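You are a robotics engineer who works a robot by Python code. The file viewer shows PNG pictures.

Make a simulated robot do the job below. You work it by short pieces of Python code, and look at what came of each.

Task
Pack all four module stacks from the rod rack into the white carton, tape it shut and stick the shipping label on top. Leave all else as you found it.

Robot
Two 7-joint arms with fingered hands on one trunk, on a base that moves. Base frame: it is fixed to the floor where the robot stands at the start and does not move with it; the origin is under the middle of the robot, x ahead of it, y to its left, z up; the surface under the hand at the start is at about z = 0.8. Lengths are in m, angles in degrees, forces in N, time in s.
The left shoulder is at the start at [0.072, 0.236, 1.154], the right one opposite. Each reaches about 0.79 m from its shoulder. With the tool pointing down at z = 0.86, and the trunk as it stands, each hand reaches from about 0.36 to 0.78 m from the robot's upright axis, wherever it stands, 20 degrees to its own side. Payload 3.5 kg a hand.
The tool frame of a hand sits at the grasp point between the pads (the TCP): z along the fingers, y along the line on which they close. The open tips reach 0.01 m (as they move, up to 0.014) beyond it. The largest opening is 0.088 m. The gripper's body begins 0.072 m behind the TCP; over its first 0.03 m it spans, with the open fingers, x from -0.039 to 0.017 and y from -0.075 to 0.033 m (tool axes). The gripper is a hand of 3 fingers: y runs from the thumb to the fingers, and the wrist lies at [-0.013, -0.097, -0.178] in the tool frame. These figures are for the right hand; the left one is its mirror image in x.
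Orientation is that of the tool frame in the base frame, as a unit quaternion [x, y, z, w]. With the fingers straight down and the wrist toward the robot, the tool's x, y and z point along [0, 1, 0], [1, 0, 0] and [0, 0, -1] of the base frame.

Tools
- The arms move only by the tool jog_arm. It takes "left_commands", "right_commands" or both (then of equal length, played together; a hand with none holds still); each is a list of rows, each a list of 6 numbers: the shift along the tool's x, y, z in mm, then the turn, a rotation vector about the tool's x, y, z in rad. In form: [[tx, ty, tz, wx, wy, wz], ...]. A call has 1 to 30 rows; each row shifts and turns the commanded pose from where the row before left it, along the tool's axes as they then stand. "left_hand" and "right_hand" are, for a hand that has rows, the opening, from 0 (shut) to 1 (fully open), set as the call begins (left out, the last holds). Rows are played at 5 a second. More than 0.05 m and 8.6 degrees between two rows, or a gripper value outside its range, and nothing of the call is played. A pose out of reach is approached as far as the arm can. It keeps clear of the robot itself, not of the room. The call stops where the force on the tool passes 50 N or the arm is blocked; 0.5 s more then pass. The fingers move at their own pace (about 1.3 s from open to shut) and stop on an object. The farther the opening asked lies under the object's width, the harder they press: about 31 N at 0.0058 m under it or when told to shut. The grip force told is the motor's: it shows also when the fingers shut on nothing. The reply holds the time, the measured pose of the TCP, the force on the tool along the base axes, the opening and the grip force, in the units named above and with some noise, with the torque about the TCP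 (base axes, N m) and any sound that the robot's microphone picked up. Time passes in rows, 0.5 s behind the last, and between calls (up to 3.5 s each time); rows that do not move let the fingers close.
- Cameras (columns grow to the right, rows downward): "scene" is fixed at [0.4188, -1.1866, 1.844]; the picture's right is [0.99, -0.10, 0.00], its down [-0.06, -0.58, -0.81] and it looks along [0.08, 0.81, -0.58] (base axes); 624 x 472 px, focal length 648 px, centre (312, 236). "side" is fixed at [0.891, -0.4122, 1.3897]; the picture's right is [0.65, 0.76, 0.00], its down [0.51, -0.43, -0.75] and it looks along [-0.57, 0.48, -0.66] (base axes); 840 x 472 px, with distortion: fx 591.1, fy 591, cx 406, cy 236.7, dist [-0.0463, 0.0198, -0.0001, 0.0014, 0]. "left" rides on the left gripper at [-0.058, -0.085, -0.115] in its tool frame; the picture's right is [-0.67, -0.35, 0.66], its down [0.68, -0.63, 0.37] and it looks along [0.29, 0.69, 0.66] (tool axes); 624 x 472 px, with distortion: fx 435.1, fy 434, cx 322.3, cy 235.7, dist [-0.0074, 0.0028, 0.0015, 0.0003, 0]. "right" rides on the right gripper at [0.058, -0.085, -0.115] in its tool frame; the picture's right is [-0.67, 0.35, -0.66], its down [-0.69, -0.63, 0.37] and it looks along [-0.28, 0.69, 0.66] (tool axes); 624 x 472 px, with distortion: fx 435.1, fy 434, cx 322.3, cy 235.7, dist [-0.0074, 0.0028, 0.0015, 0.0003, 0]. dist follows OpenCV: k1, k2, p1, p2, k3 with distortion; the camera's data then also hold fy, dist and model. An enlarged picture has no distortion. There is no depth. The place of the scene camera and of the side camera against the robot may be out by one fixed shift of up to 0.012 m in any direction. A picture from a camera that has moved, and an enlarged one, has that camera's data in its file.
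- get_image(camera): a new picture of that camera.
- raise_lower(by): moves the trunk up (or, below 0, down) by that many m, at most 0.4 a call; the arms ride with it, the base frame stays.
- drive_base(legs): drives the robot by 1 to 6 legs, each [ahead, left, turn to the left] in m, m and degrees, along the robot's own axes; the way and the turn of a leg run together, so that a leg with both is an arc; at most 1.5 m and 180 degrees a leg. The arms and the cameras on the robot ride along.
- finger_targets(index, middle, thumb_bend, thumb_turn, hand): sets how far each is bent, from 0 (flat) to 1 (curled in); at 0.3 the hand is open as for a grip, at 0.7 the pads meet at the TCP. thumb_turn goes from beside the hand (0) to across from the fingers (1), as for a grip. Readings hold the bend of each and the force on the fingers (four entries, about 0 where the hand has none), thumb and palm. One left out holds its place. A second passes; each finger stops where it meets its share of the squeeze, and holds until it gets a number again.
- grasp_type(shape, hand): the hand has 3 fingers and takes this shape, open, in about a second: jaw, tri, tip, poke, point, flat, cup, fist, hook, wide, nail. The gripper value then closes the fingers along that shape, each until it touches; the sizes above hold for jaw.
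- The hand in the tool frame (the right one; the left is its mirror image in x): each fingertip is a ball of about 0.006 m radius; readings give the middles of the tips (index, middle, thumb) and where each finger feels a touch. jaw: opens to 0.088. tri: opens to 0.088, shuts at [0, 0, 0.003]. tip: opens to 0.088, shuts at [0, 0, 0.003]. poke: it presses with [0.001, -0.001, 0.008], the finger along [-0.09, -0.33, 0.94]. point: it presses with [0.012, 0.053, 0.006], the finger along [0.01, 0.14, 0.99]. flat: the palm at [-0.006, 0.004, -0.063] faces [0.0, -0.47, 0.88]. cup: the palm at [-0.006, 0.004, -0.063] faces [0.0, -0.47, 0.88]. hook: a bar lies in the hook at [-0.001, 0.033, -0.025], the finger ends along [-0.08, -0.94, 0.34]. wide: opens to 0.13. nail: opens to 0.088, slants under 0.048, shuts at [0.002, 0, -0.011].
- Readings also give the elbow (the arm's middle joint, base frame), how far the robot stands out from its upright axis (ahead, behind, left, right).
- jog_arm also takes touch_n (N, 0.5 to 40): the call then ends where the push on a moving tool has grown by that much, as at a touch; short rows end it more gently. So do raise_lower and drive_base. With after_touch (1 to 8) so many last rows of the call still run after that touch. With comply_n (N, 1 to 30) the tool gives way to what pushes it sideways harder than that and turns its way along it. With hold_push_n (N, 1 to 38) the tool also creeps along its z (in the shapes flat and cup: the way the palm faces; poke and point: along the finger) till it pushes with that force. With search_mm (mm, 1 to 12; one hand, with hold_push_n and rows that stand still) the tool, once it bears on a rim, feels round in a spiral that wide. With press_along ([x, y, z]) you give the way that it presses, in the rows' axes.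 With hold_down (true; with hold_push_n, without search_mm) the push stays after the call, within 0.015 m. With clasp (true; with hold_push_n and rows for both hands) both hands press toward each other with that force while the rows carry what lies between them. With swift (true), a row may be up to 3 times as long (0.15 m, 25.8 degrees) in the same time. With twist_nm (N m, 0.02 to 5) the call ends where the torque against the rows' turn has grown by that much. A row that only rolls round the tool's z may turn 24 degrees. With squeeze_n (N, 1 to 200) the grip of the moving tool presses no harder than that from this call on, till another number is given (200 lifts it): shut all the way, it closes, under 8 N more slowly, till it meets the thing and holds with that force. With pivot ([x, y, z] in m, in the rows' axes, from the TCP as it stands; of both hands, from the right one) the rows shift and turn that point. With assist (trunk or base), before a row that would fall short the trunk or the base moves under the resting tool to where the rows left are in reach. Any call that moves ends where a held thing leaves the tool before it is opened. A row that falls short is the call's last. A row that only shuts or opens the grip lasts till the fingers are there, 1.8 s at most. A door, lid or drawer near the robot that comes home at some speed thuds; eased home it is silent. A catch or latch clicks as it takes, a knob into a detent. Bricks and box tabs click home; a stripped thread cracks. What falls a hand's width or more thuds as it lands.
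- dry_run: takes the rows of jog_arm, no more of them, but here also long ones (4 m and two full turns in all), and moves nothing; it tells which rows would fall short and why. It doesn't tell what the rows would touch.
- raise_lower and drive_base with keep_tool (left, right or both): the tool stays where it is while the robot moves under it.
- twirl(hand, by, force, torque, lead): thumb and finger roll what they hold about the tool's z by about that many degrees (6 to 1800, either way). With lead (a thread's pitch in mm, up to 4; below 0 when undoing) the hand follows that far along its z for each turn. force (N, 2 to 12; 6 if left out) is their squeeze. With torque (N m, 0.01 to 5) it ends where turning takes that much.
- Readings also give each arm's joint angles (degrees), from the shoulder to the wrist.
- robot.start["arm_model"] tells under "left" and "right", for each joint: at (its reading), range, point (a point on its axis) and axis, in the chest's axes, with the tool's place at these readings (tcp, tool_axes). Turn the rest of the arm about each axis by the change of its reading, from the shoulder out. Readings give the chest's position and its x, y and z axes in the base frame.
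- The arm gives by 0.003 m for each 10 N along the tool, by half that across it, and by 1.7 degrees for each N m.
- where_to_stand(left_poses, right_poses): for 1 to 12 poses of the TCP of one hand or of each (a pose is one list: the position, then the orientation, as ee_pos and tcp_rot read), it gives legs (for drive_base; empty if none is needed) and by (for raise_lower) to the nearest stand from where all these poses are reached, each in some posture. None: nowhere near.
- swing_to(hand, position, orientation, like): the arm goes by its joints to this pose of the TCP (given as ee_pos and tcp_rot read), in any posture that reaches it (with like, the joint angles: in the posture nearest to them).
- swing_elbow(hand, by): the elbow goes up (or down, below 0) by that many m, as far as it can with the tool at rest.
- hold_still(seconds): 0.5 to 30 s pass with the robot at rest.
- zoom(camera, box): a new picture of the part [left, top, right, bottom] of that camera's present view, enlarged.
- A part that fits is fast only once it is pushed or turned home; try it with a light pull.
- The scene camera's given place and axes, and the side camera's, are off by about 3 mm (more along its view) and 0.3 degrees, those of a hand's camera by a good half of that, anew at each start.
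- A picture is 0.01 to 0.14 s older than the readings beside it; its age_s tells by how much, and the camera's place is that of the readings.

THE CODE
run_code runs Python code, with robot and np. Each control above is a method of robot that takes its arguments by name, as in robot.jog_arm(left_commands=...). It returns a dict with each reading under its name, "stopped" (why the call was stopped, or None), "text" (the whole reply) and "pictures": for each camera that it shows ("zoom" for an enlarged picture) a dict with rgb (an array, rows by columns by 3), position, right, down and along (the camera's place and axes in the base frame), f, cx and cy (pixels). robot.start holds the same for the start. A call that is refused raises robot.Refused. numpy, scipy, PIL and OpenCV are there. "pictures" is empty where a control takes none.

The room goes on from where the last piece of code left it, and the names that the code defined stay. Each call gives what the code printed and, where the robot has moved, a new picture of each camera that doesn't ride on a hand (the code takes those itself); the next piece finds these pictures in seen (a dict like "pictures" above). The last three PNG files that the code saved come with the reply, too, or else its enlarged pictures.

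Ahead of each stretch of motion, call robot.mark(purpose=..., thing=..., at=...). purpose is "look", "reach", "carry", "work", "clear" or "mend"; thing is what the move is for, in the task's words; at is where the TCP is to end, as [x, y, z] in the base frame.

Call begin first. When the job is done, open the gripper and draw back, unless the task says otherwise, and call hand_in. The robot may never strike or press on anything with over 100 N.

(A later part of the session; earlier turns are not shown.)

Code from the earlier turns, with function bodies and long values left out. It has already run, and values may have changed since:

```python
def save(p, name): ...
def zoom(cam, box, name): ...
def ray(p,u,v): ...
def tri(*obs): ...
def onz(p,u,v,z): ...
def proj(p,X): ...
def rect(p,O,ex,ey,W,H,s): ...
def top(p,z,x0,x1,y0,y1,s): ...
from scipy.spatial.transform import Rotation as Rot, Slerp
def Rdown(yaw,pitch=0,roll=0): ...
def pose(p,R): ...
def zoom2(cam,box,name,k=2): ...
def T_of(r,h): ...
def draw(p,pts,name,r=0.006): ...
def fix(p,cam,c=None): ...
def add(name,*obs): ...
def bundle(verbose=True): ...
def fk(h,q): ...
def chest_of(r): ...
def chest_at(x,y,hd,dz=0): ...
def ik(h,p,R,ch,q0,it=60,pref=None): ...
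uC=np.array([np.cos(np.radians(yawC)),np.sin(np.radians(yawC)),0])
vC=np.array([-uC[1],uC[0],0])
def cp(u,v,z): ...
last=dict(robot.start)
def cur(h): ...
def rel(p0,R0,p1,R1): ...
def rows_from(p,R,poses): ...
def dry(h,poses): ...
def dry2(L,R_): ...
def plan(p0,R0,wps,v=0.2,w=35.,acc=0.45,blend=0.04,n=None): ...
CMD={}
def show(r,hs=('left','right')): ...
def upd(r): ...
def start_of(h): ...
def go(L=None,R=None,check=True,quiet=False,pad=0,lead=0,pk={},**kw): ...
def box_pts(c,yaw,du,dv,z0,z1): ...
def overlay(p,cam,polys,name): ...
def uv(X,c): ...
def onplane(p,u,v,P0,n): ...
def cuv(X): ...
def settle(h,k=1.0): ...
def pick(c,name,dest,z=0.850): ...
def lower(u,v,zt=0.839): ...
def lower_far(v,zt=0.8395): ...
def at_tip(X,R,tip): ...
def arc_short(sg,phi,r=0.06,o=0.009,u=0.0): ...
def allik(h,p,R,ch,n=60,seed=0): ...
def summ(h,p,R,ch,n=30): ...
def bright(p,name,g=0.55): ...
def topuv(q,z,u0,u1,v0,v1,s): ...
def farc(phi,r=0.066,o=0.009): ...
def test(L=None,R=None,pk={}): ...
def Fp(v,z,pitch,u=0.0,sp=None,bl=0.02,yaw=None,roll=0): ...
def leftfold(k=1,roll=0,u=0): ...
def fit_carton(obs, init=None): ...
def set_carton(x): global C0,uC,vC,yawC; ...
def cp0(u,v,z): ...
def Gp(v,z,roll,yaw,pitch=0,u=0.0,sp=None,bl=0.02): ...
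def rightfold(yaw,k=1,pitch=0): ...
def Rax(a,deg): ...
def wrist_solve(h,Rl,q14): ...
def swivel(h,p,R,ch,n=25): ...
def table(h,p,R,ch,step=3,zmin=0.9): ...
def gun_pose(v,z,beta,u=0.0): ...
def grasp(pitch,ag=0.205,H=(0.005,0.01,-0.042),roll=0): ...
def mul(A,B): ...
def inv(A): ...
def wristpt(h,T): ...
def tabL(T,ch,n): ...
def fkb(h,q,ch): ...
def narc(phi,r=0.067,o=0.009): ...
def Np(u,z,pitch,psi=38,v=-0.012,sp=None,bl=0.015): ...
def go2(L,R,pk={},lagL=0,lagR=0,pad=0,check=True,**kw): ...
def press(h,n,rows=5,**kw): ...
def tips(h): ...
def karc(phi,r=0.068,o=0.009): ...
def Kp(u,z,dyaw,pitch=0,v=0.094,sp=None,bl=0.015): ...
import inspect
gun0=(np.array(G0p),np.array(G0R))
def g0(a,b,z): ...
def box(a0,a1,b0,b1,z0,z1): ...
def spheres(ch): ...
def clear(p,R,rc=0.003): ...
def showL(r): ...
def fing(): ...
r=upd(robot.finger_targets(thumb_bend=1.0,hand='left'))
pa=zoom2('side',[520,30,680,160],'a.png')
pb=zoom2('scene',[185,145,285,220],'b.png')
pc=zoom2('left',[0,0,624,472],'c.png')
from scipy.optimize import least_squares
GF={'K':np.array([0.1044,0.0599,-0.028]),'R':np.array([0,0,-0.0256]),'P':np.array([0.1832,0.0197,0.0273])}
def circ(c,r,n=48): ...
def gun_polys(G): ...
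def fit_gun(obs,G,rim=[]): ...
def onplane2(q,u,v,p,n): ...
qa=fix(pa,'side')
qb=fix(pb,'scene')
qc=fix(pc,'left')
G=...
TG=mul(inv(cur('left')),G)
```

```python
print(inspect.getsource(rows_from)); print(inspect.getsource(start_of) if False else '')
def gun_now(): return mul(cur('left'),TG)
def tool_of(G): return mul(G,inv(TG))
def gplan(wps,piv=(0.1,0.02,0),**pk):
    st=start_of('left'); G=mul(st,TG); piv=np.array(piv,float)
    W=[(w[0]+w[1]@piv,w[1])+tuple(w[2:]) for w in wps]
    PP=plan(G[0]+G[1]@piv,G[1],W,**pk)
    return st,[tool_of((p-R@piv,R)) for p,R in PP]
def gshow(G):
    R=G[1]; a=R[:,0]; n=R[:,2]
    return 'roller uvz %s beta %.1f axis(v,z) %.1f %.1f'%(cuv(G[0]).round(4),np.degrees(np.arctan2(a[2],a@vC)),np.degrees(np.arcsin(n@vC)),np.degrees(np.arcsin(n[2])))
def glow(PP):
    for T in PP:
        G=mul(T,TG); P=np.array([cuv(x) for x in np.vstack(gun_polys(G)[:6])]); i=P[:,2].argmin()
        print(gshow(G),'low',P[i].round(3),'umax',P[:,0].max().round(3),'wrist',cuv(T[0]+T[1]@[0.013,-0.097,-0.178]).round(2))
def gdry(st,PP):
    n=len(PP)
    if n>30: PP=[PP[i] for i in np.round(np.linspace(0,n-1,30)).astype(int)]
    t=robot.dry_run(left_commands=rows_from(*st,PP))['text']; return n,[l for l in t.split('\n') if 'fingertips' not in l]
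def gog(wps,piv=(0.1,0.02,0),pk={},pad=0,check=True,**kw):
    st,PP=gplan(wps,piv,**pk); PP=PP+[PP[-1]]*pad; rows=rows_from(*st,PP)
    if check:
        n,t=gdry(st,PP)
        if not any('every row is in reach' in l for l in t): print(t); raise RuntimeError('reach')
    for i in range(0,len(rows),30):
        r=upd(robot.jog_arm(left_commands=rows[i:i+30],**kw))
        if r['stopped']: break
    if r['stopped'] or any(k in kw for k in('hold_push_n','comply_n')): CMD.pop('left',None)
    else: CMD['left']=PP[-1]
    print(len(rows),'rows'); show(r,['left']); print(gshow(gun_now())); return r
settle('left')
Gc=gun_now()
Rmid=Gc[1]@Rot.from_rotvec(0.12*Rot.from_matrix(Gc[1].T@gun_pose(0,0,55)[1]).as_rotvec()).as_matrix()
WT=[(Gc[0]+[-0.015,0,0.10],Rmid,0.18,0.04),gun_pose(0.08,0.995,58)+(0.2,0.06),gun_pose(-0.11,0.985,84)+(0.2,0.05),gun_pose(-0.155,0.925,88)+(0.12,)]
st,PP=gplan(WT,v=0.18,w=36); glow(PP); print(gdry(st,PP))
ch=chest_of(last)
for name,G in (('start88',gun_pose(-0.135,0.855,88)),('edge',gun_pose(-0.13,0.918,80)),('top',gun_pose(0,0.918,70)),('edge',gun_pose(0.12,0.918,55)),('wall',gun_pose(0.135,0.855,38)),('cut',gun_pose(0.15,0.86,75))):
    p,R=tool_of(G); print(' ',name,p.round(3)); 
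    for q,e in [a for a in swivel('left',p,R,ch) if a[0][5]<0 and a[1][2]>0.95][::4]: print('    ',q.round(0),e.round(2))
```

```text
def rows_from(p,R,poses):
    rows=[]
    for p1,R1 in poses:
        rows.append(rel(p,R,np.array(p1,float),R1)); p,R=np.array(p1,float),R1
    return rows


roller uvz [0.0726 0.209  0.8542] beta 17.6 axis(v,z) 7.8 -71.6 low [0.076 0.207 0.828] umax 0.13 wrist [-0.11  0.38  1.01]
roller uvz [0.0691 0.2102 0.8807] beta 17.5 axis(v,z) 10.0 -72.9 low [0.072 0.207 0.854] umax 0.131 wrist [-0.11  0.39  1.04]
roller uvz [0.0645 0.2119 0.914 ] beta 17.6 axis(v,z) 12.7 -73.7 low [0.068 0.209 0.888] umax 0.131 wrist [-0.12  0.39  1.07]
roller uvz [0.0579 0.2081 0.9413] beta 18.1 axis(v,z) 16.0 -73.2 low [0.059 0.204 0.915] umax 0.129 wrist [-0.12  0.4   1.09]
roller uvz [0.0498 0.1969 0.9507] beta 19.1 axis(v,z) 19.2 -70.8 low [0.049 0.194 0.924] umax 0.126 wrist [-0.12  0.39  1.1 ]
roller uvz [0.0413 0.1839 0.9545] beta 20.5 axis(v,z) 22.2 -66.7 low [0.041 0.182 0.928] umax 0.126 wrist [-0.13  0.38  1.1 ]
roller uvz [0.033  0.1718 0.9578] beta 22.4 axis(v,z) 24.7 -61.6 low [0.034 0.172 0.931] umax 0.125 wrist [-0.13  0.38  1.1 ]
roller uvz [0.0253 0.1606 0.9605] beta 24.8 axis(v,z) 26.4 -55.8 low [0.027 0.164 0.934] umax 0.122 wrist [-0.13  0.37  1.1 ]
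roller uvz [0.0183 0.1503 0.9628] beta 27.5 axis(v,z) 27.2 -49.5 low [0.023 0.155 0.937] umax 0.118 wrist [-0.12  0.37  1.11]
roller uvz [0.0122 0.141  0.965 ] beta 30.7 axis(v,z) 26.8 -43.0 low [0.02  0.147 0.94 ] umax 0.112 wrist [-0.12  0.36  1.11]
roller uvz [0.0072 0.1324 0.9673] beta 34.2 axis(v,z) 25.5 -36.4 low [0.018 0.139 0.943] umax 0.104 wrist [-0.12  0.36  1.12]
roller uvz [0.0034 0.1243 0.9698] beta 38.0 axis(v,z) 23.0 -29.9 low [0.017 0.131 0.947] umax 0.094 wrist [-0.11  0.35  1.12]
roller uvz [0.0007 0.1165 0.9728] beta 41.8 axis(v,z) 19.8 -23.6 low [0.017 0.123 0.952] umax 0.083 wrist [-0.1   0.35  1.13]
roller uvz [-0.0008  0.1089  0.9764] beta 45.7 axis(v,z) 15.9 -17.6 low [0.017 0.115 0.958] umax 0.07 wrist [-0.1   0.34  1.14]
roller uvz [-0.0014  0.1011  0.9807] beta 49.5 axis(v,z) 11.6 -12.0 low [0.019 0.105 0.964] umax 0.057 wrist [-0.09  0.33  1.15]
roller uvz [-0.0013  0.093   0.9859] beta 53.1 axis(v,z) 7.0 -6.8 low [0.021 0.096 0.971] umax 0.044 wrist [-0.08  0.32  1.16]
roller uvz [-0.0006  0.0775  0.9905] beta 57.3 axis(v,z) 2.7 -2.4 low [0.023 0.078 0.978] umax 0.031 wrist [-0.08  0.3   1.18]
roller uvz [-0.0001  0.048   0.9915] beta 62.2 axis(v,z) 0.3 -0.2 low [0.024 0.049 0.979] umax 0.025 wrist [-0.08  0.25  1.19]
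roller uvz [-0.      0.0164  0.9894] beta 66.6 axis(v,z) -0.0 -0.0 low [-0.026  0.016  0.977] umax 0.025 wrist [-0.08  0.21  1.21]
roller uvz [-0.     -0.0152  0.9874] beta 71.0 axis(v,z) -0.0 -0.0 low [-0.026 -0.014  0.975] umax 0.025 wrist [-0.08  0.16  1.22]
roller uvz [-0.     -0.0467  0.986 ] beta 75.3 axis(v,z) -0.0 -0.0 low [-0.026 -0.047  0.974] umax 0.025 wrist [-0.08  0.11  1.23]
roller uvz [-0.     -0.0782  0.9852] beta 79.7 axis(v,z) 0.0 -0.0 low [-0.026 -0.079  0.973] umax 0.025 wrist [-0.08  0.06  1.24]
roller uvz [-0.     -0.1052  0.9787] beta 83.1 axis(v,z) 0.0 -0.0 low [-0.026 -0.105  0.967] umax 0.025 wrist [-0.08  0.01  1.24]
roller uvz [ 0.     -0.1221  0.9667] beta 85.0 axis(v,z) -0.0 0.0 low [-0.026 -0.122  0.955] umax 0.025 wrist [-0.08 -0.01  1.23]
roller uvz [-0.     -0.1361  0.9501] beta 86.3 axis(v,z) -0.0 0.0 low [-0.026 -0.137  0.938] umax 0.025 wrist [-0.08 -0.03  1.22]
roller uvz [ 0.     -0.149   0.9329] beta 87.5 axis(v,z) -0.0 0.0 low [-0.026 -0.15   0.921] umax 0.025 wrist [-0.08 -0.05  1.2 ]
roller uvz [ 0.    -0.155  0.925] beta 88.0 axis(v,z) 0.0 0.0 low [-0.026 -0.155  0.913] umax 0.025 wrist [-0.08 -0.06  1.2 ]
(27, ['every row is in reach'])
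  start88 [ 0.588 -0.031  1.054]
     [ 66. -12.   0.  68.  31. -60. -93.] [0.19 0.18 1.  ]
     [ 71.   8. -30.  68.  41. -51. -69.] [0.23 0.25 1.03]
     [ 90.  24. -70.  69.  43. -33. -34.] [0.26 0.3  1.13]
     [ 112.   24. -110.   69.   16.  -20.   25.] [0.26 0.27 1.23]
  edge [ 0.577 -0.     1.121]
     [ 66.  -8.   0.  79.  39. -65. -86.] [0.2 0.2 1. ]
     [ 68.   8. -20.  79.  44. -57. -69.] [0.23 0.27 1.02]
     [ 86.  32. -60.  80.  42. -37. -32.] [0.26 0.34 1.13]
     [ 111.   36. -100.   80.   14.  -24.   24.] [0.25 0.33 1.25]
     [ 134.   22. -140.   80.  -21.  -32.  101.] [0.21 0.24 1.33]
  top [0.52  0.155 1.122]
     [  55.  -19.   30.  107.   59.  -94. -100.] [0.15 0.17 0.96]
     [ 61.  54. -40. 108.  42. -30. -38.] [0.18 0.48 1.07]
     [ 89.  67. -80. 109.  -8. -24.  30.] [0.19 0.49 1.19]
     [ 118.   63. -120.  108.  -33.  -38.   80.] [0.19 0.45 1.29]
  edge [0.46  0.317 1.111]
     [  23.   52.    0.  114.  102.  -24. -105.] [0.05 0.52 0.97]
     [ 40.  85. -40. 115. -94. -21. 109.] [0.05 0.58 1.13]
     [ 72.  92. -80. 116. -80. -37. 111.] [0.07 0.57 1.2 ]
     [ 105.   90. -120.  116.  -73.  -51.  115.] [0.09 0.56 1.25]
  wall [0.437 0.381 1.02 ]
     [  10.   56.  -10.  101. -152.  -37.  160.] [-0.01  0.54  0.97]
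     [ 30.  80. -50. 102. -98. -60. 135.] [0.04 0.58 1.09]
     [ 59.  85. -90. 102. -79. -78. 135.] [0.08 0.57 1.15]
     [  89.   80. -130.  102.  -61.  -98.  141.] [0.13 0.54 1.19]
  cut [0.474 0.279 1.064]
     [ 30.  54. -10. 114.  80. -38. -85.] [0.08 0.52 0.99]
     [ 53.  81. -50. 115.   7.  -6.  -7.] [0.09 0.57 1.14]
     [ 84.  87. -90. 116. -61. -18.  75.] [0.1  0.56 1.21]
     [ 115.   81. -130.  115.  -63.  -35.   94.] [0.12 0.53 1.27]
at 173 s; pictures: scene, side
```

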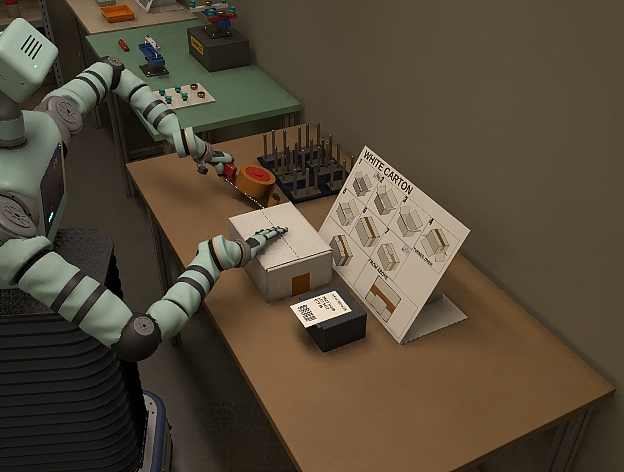

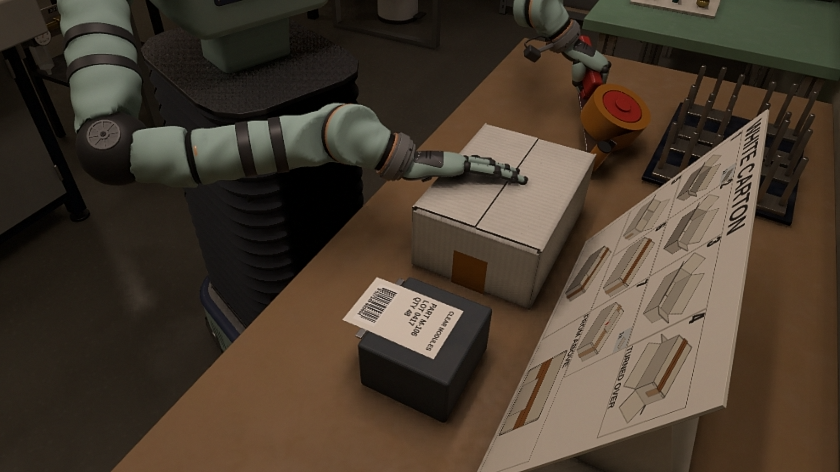

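```python
robot.mark(purpose="carry",thing="tape gun",at=[float(x) for x in tool_of(WT[-1][:2])[0]])
r=gog(WT,pk=dict(v=0.18,w=36),pad=1); fing(); print(last['right_mean force'],last['right_ee_pos'])
pa=zoom2('side',[380,20,640,330],'a.png')
pb=zoom2('scene',[230,130,390,320],'b.png')
pc=zoom2('left',[0,0,624,472],'c.png')
G=gun_now()
overlay(pa,'side',gun_polys(G),'a.png'); overlay(pb,'scene',gun_polys(G),'b.png'); overlay(pc,'left',gun_polys(G),'c.png')
```

```text
Traceback (most recent call last):
  File "code86", line 2, in <module>
    r=gog(WT,pk=dict(v=0.18,w=36),pad=1); fing(); print(last['right_mean force'],last['right_ee_pos'])
  File "code85", line 26, in gog
    r=upd(robot.jog_arm(left_commands=rows[i:i+30],**kw))
          ~~~~~~~~~~~~~^^^^^^^^^^^^^^^^^^^^^^^^^^^^^^^^^
Refused: row 10 steps farther than a row can; nothing moved
at 173 s; pictures: scene, side
```

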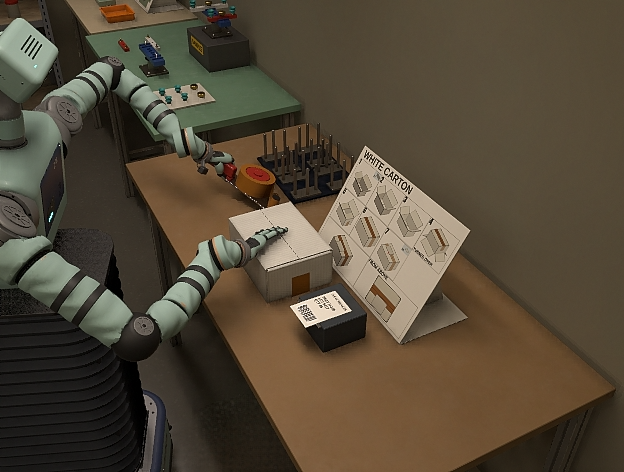

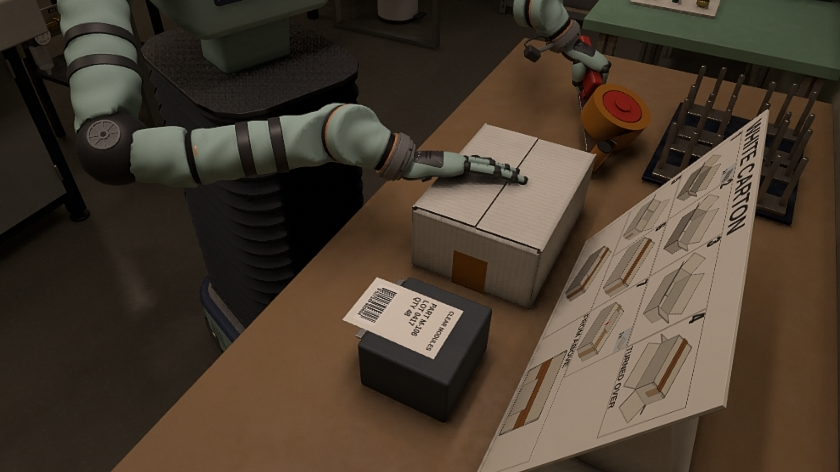

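```python
WT=[w[:2]+(min(w[2],0.18),)+w[3:] for w in WT]
st,PP=gplan(WT,v=0.18,w=36); rows=np.array(rows_from(*st,PP)); print(len(rows),np.linalg.norm(rows[:,:3],axis=1).max(),np.degrees(np.linalg.norm(rows[:,3:],axis=1).max()))
robot.mark(purpose="carry",thing="tape gun",at=[float(x) for x in tool_of(WT[-1][:2])[0]])
r=gog(WT,pk=dict(v=0.18,w=36),pad=1); fing(); print(last['right_mean force'],last['right_ee_pos'])
pa=zoom2('side',[380,20,640,330],'a.png')
pb=zoom2('scene',[230,130,390,320],'b.png')
pc=zoom2('left',[0,0,624,472],'c.png')
G=gun_now()
overlay(pa,'side',gun_polys(G),'a.png'); overlay(pb,'scene',gun_polys(G),'b.png'); overlay(pc,'left',gun_polys(G),'c.png')
```

```text
29 43.54417899441362 7.978840416713866
30 rows
t 180.6 stopped: None
left [0.5966, -0.048, 1.1243] [0.764, -0.115, 0.63, -0.08] F [0.0, 0.4, -4.4] M [0.03, -0.23, -0.01] w 0.0174 g 51.0 q [125.8, 21.1, -121.4, 65.0, 20.3, -11.9, 33.0] el [0.2332, 0.2337, 1.2956]
  | ["left joints allow a turn about the tool's z of: [10.0, -130.0]"]
roller uvz [ 0.0028 -0.1537  0.9255] beta 88.0 axis(v,z) -0.0 0.2
bend [0.91, 0.92, 0.88, 0.86] F [28.0, 6.7, 0.0, 0.0, 38.4, 29.0] tips [[-0.0017, -0.0106, -0.0343], [0.0087, -0.0142, -0.036], [-0.0141, 0.0154, -0.018]] touch [[-0.0095, 0.0189, -0.0608], [0.0082, -0.0135, -0.0375], [-0.0098, -0.0112, -0.0363]] f [0.11, -0.38, -4.15] M [0.03, -0.23, -0.01] None
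[0.61, 0.18, 10.6] [0.4416, 0.0864, 0.8539]
at 181 s; pictures: scene, side, a.png, b.png, c.png
```

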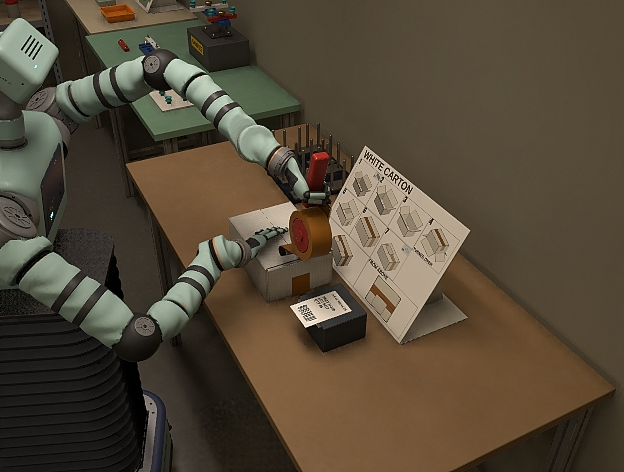

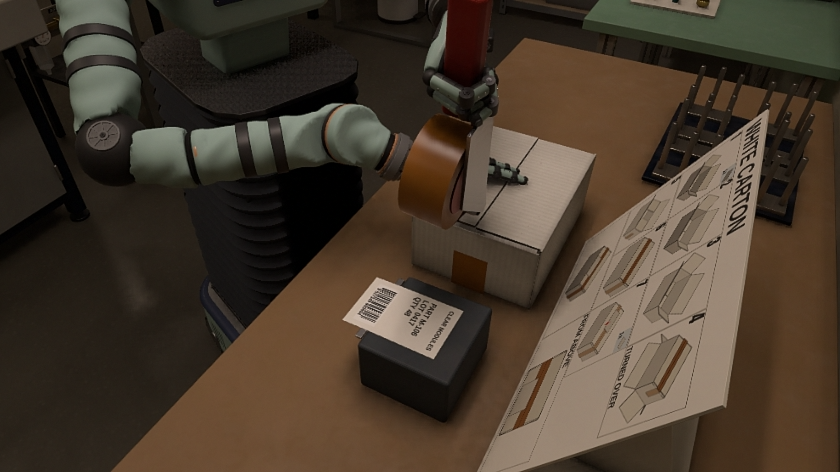

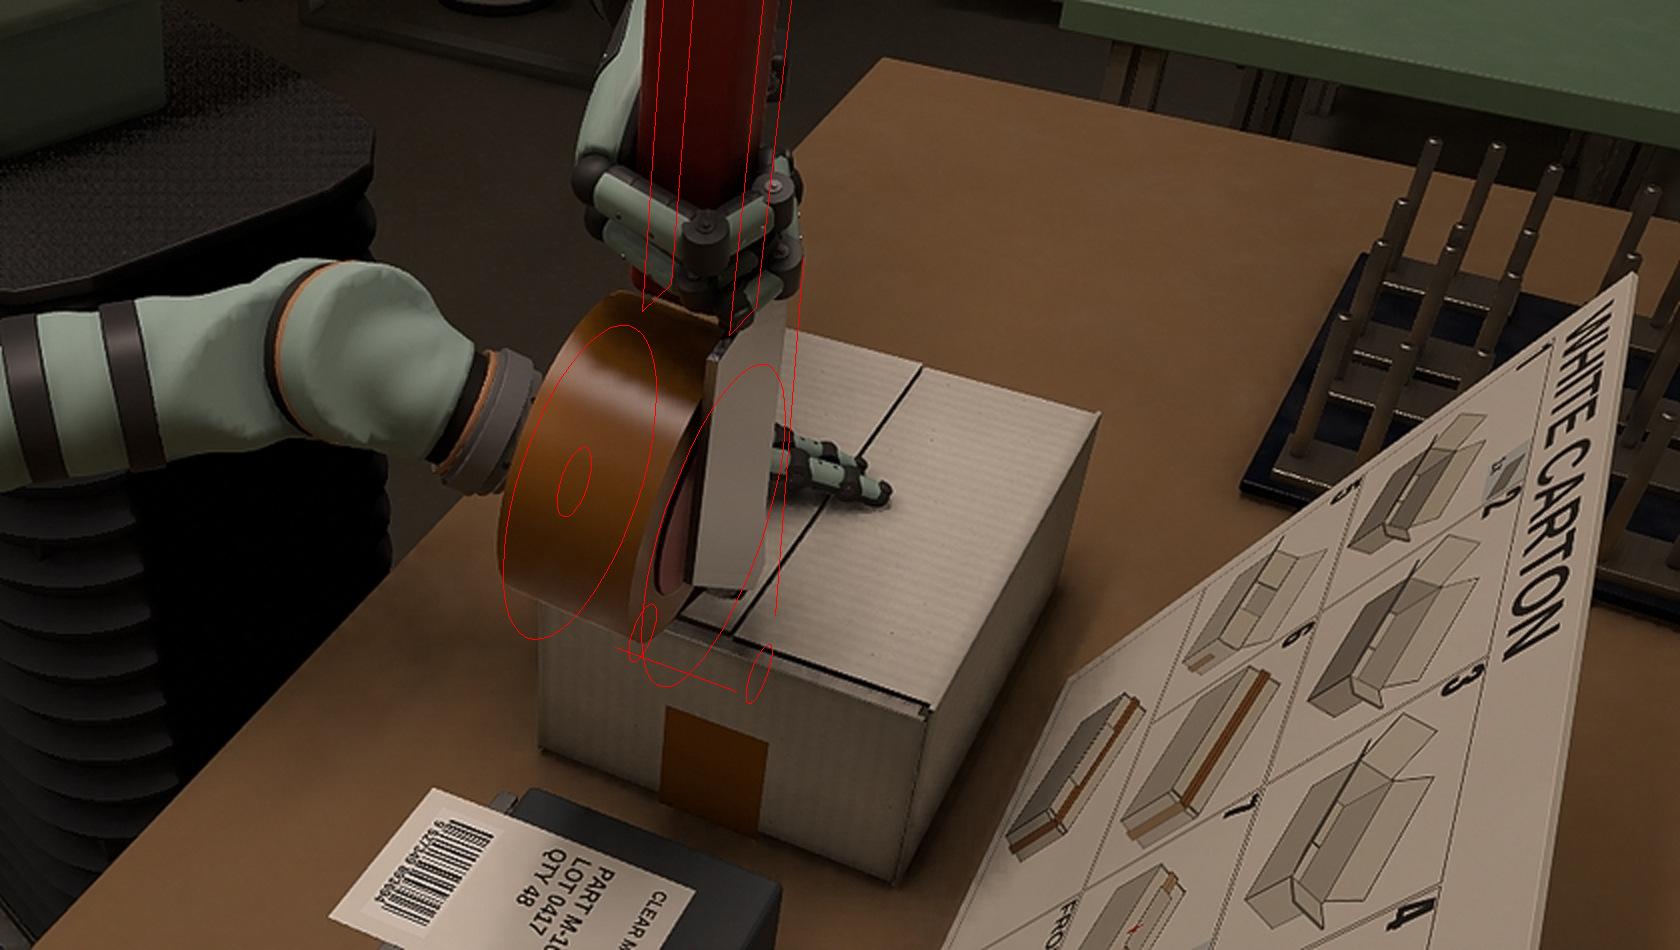

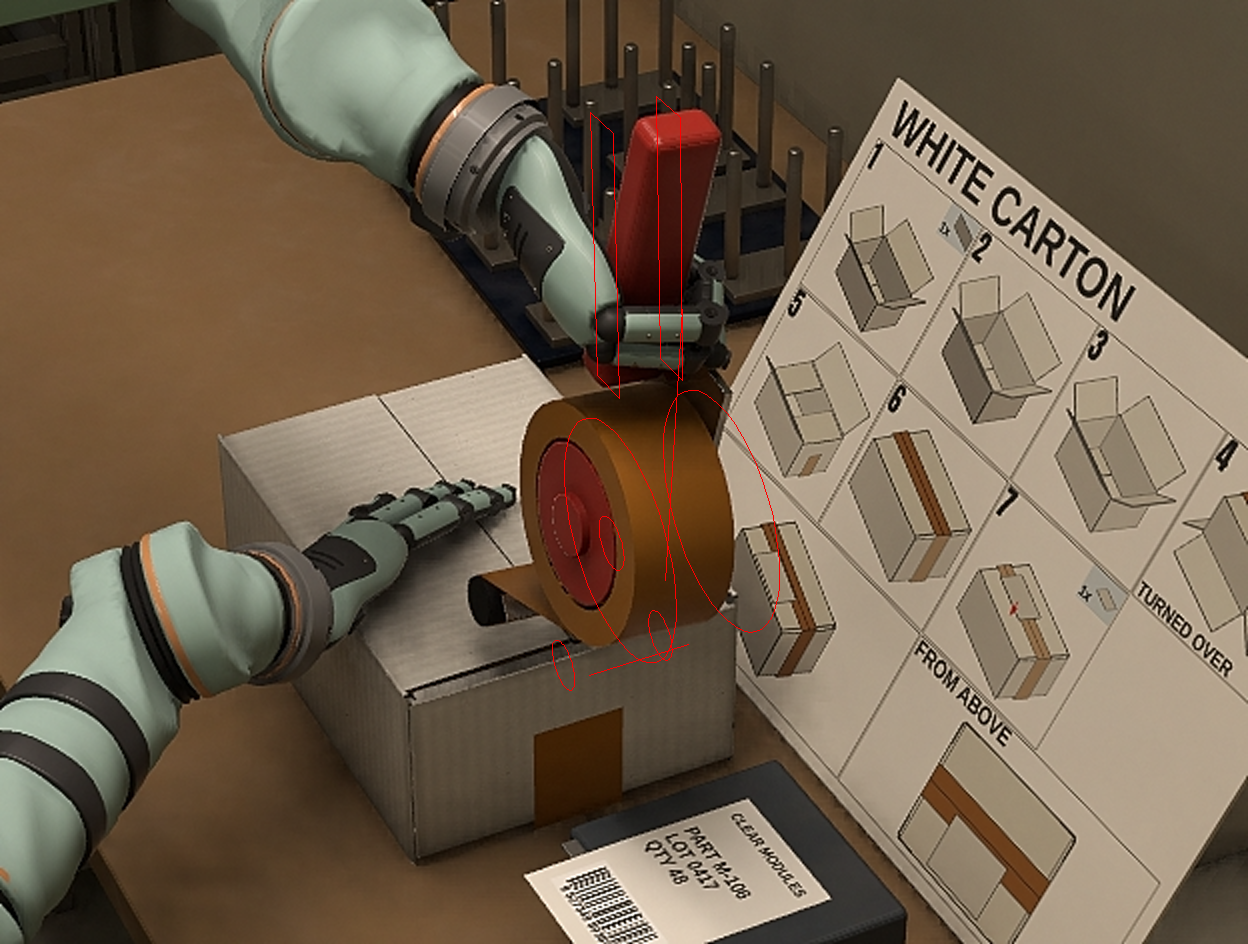

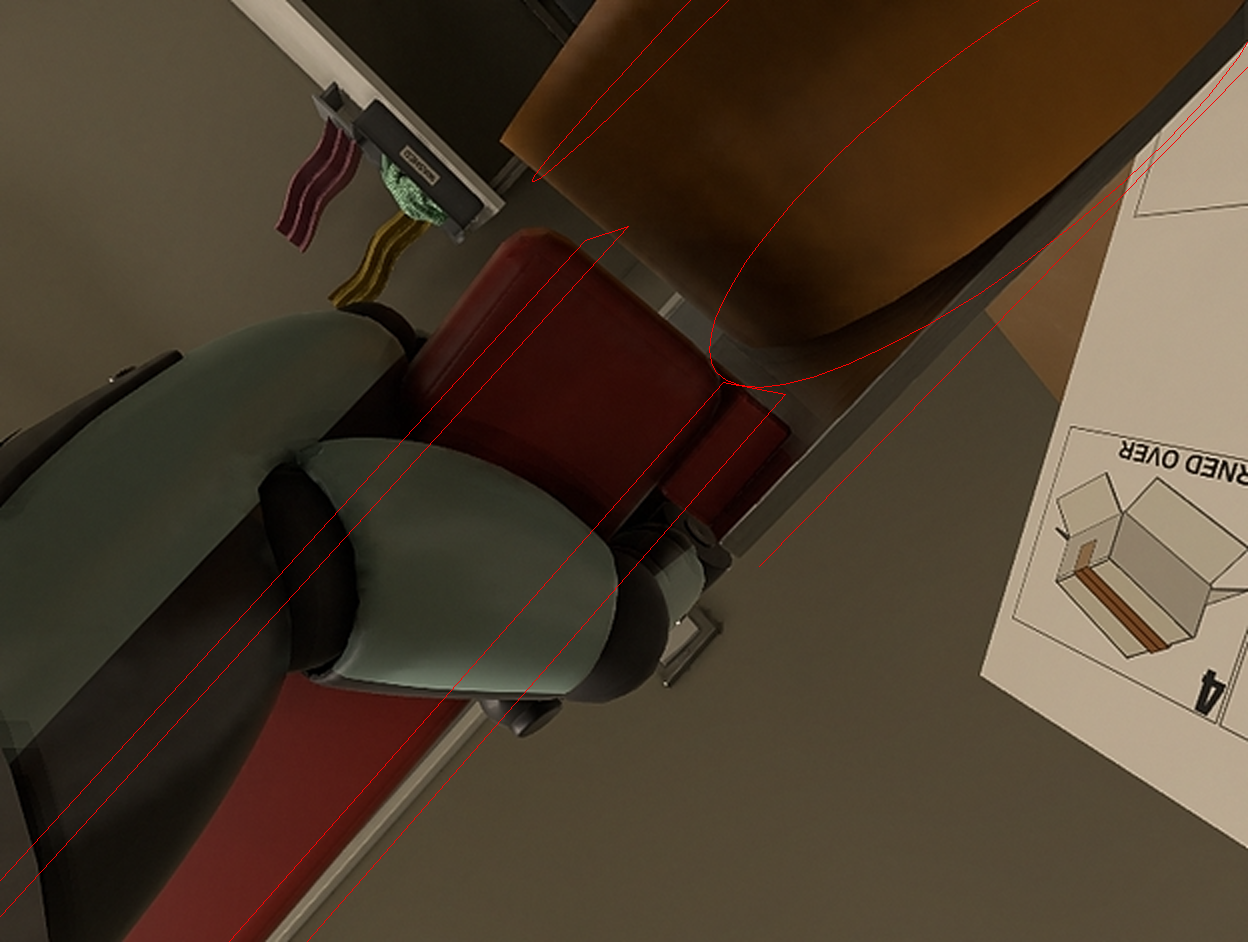

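```python
pa=zoom2('side',[380,0,540,240],'a.png')
pb=zoom2('scene',[265,145,355,275],'b.png')
pc=zoom2('left',[200,0,624,320],'c.png'); bright(pc,'c.png')
pd=zoom2('right',[0,0,624,472],'d.png')
```

```text
at 181 s; pictures: b.png, c.png, d.png
```

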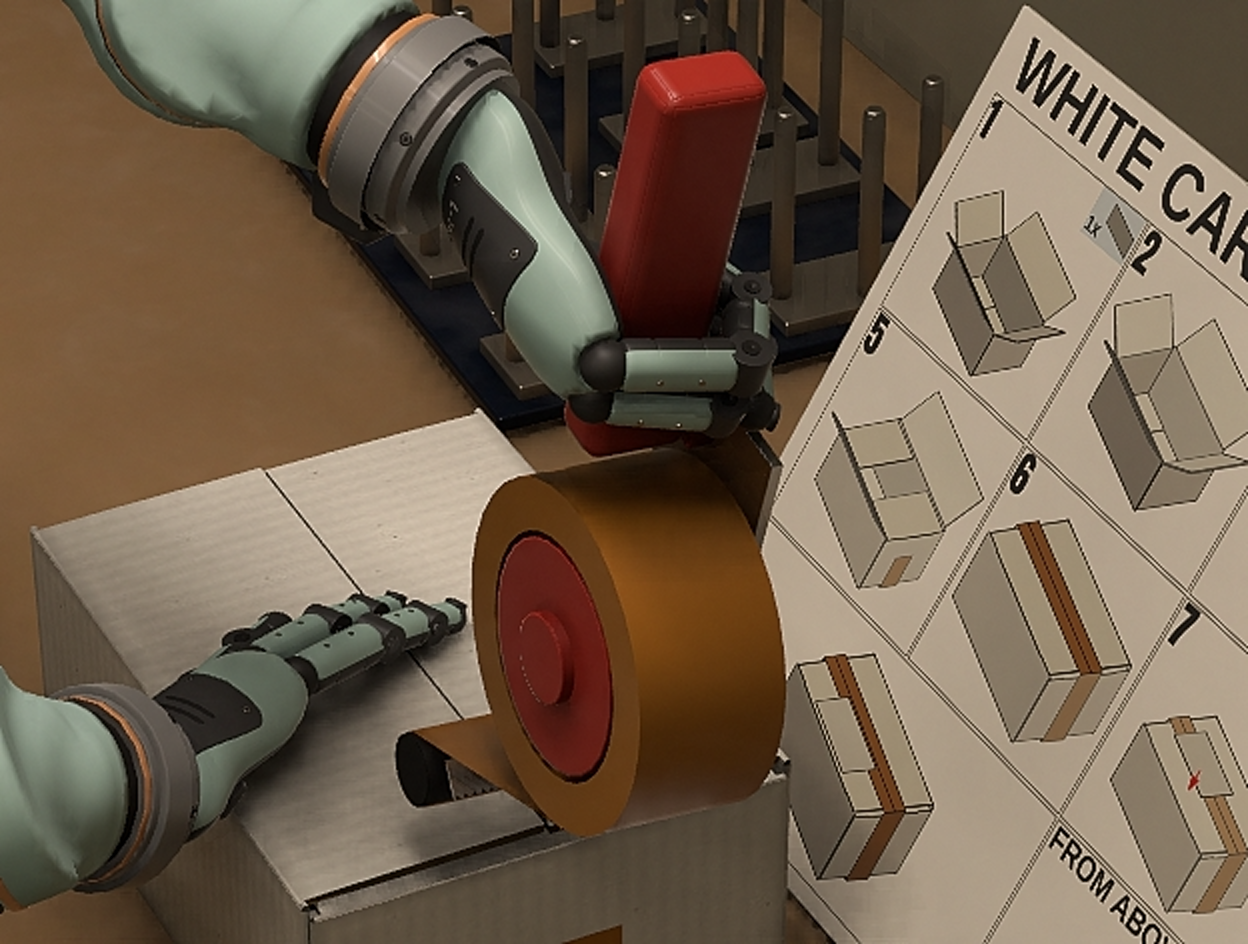

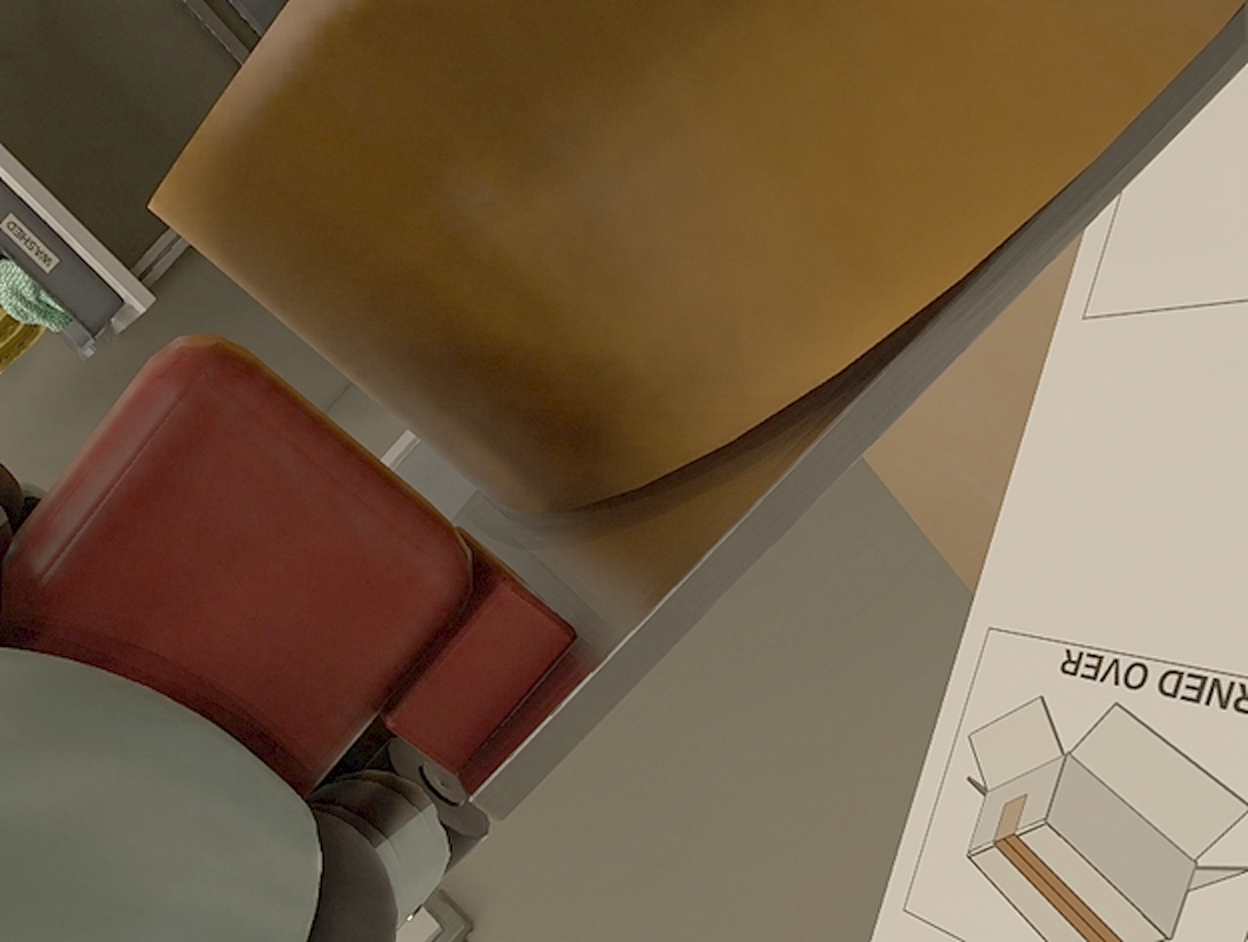

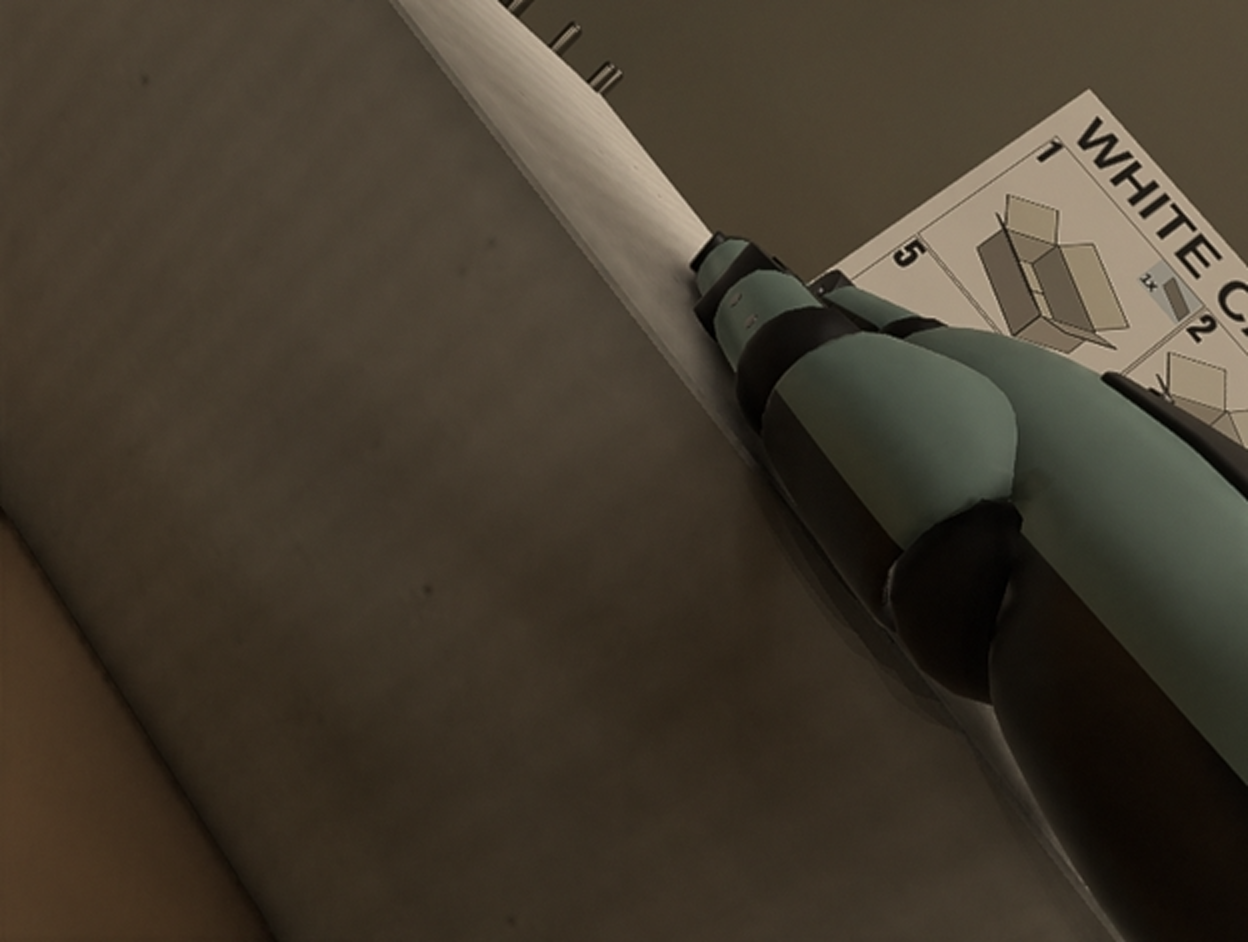

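View a.png

```text
The path a.png is not an absolute path, it should start with `/`. Maybe you meant /a.png?
```

```python
bright(pa,'a.png')
```

```text
at 181 s; pictures: a.png
```

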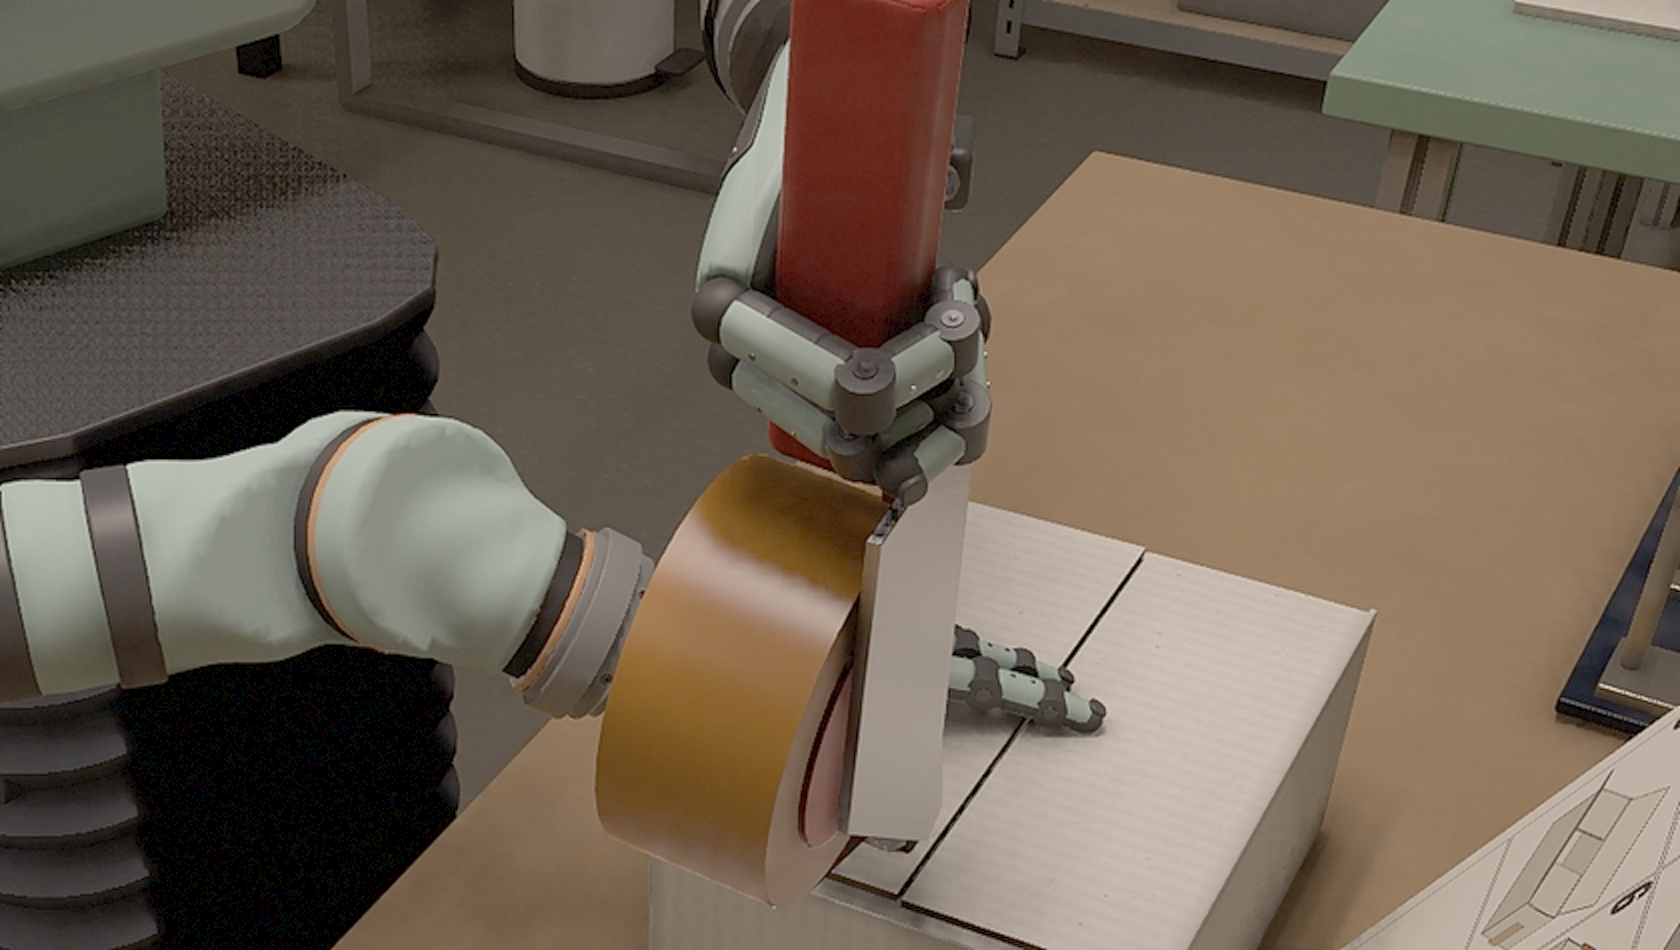

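```python
RR_=0.0532
def fit_gun(obs,G,rim=[]):
    C0_={zz:circ((0.1044,0.0599,zz),RR_,1440) for zz in set(r[1] for r in rim)}
    def res(x):
        R=G[1]@Rot.from_rotvec(x[3:]).as_matrix(); p=G[0]+x[:3]; o=[]
        for q,k,u,v in obs:
            X=p+R@GF[k]; d=(X-q['position'])@q['along']; o+=list((proj(q,X)[0]-[u,v])*d/q['f']*1000)
        for q,zz,u,v in rim:
            C=p+C0_[zz]@R.T; Pj=proj(q,C); i=np.linalg.norm(Pj-[u,v],axis=1).argmin(); t=Pj[(i+1)%1440]-Pj[i-1]; t/=np.linalg.norm(t)
            d=(C[i]-q['position'])@q['along']; e=Pj[i]-[u,v]; o.append((e[0]*t[1]-e[1]*t[0])*d/q['f']*1000)
        return np.array(o)
    s=least_squares(res,np.zeros(6),x_scale=[.01]*3+[.1]*3); x=s.x
    print('res mm',s.fun.round(1))
    return G[0]+x[:3],G[1]@Rot.from_rotvec(x[3:]).as_matrix()
qa=fix(pa,'side'); qb=fix(pb,'scene'); qc=fix(pc,'left')
T_,B_=-0.0245,0.024
obs=[(qb,'K',541,657),(qb,'R',409,768),(qc,'P',468,803)]
rim=[(qb,T_,*x) for x in((530,475),(472,600),(590,835),(636,700),(600,560))]+[(qa,T_,*x) for x in((747,455),(650,570),(605,710),(598,810))]+[(qa,B_,*x) for x in((766,870),(790,720),(840,625))]+[(qb,B_,*x) for x in((783,690),(760,550),(750,797))]+[(qc,T_,*x) for x in((215,110),(285,0))]+[(qc,B_,*x) for x in((730,442),(965,275),(1100,160))]
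Gi=gun_now(); Gi=(Gi[0]-0.04*uC+0.02*vC,Rot.from_rotvec(vC*np.radians(11)).as_matrix()@Gi[1])
G=fit_gun(obs,Gi,[]); print(gshow(G)); G=fit_gun(obs,G,rim); print(gshow(G))
TG1=mul(inv(cur('left')),G); print('gun in tool',TG1[0].round(4),TG1[1].round(3), 'change (gun axes a,b,c)',np.degrees(Rot.from_matrix(TG[1].T@TG1[1]).as_rotvec()).round(1))
overlay(pa,'side',gun_polys(G),'a.png'); overlay(pb,'scene',gun_polys(G),'b.png'); overlay(pc,'left',gun_polys(G),'c.png')
for nm,u,v in (('P2out',880,545),('P3out',848,832),('P4out',928,838),('P5out',942,805)):
    X=onplane2(qa,u,v,G[0]+G[1]@[0,0,0.0305],G[1][:,2]); print(nm,((X-G[0])@G[1]).round(4))
```

```text
res mm [ 0. -0.  0.  0. -0.  0.]
roller uvz [-0.0288 -0.1312  0.947 ] beta 102.4 axis(v,z) -10.5 -16.1
res mm [-0.8  0.6  0.8  0.1 -0.9  2.3 -0.9  0.6 -0.3 -1.  -0.   0.4  0.5 -1.2
 -1.2 -1.2  1.8  0.4 -0.2 -0.7 -0.6 -0.6 -1.8 -0.   0.2 -0.1]
roller uvz [-0.0215 -0.1142  0.9412] beta 101.1 axis(v,z) 0.5 -6.0
gun in tool [-0.2063  0.0005 -0.0607] [[ 0.991  0.134 -0.028]
 [-0.135  0.915 -0.379]
 [-0.026  0.38   0.925]] change (gun axes a,b,c) [ 0.  -6.2 13.1]
P2out [0.1824 0.0755 0.0305]
P3out [0.0766 0.0738 0.0305]
P4out [-0.001   0.0056  0.0305]
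P5out [ 0.0061 -0.0026  0.0305]
at 181 s; pictures: a.png, b.png, c.png
```

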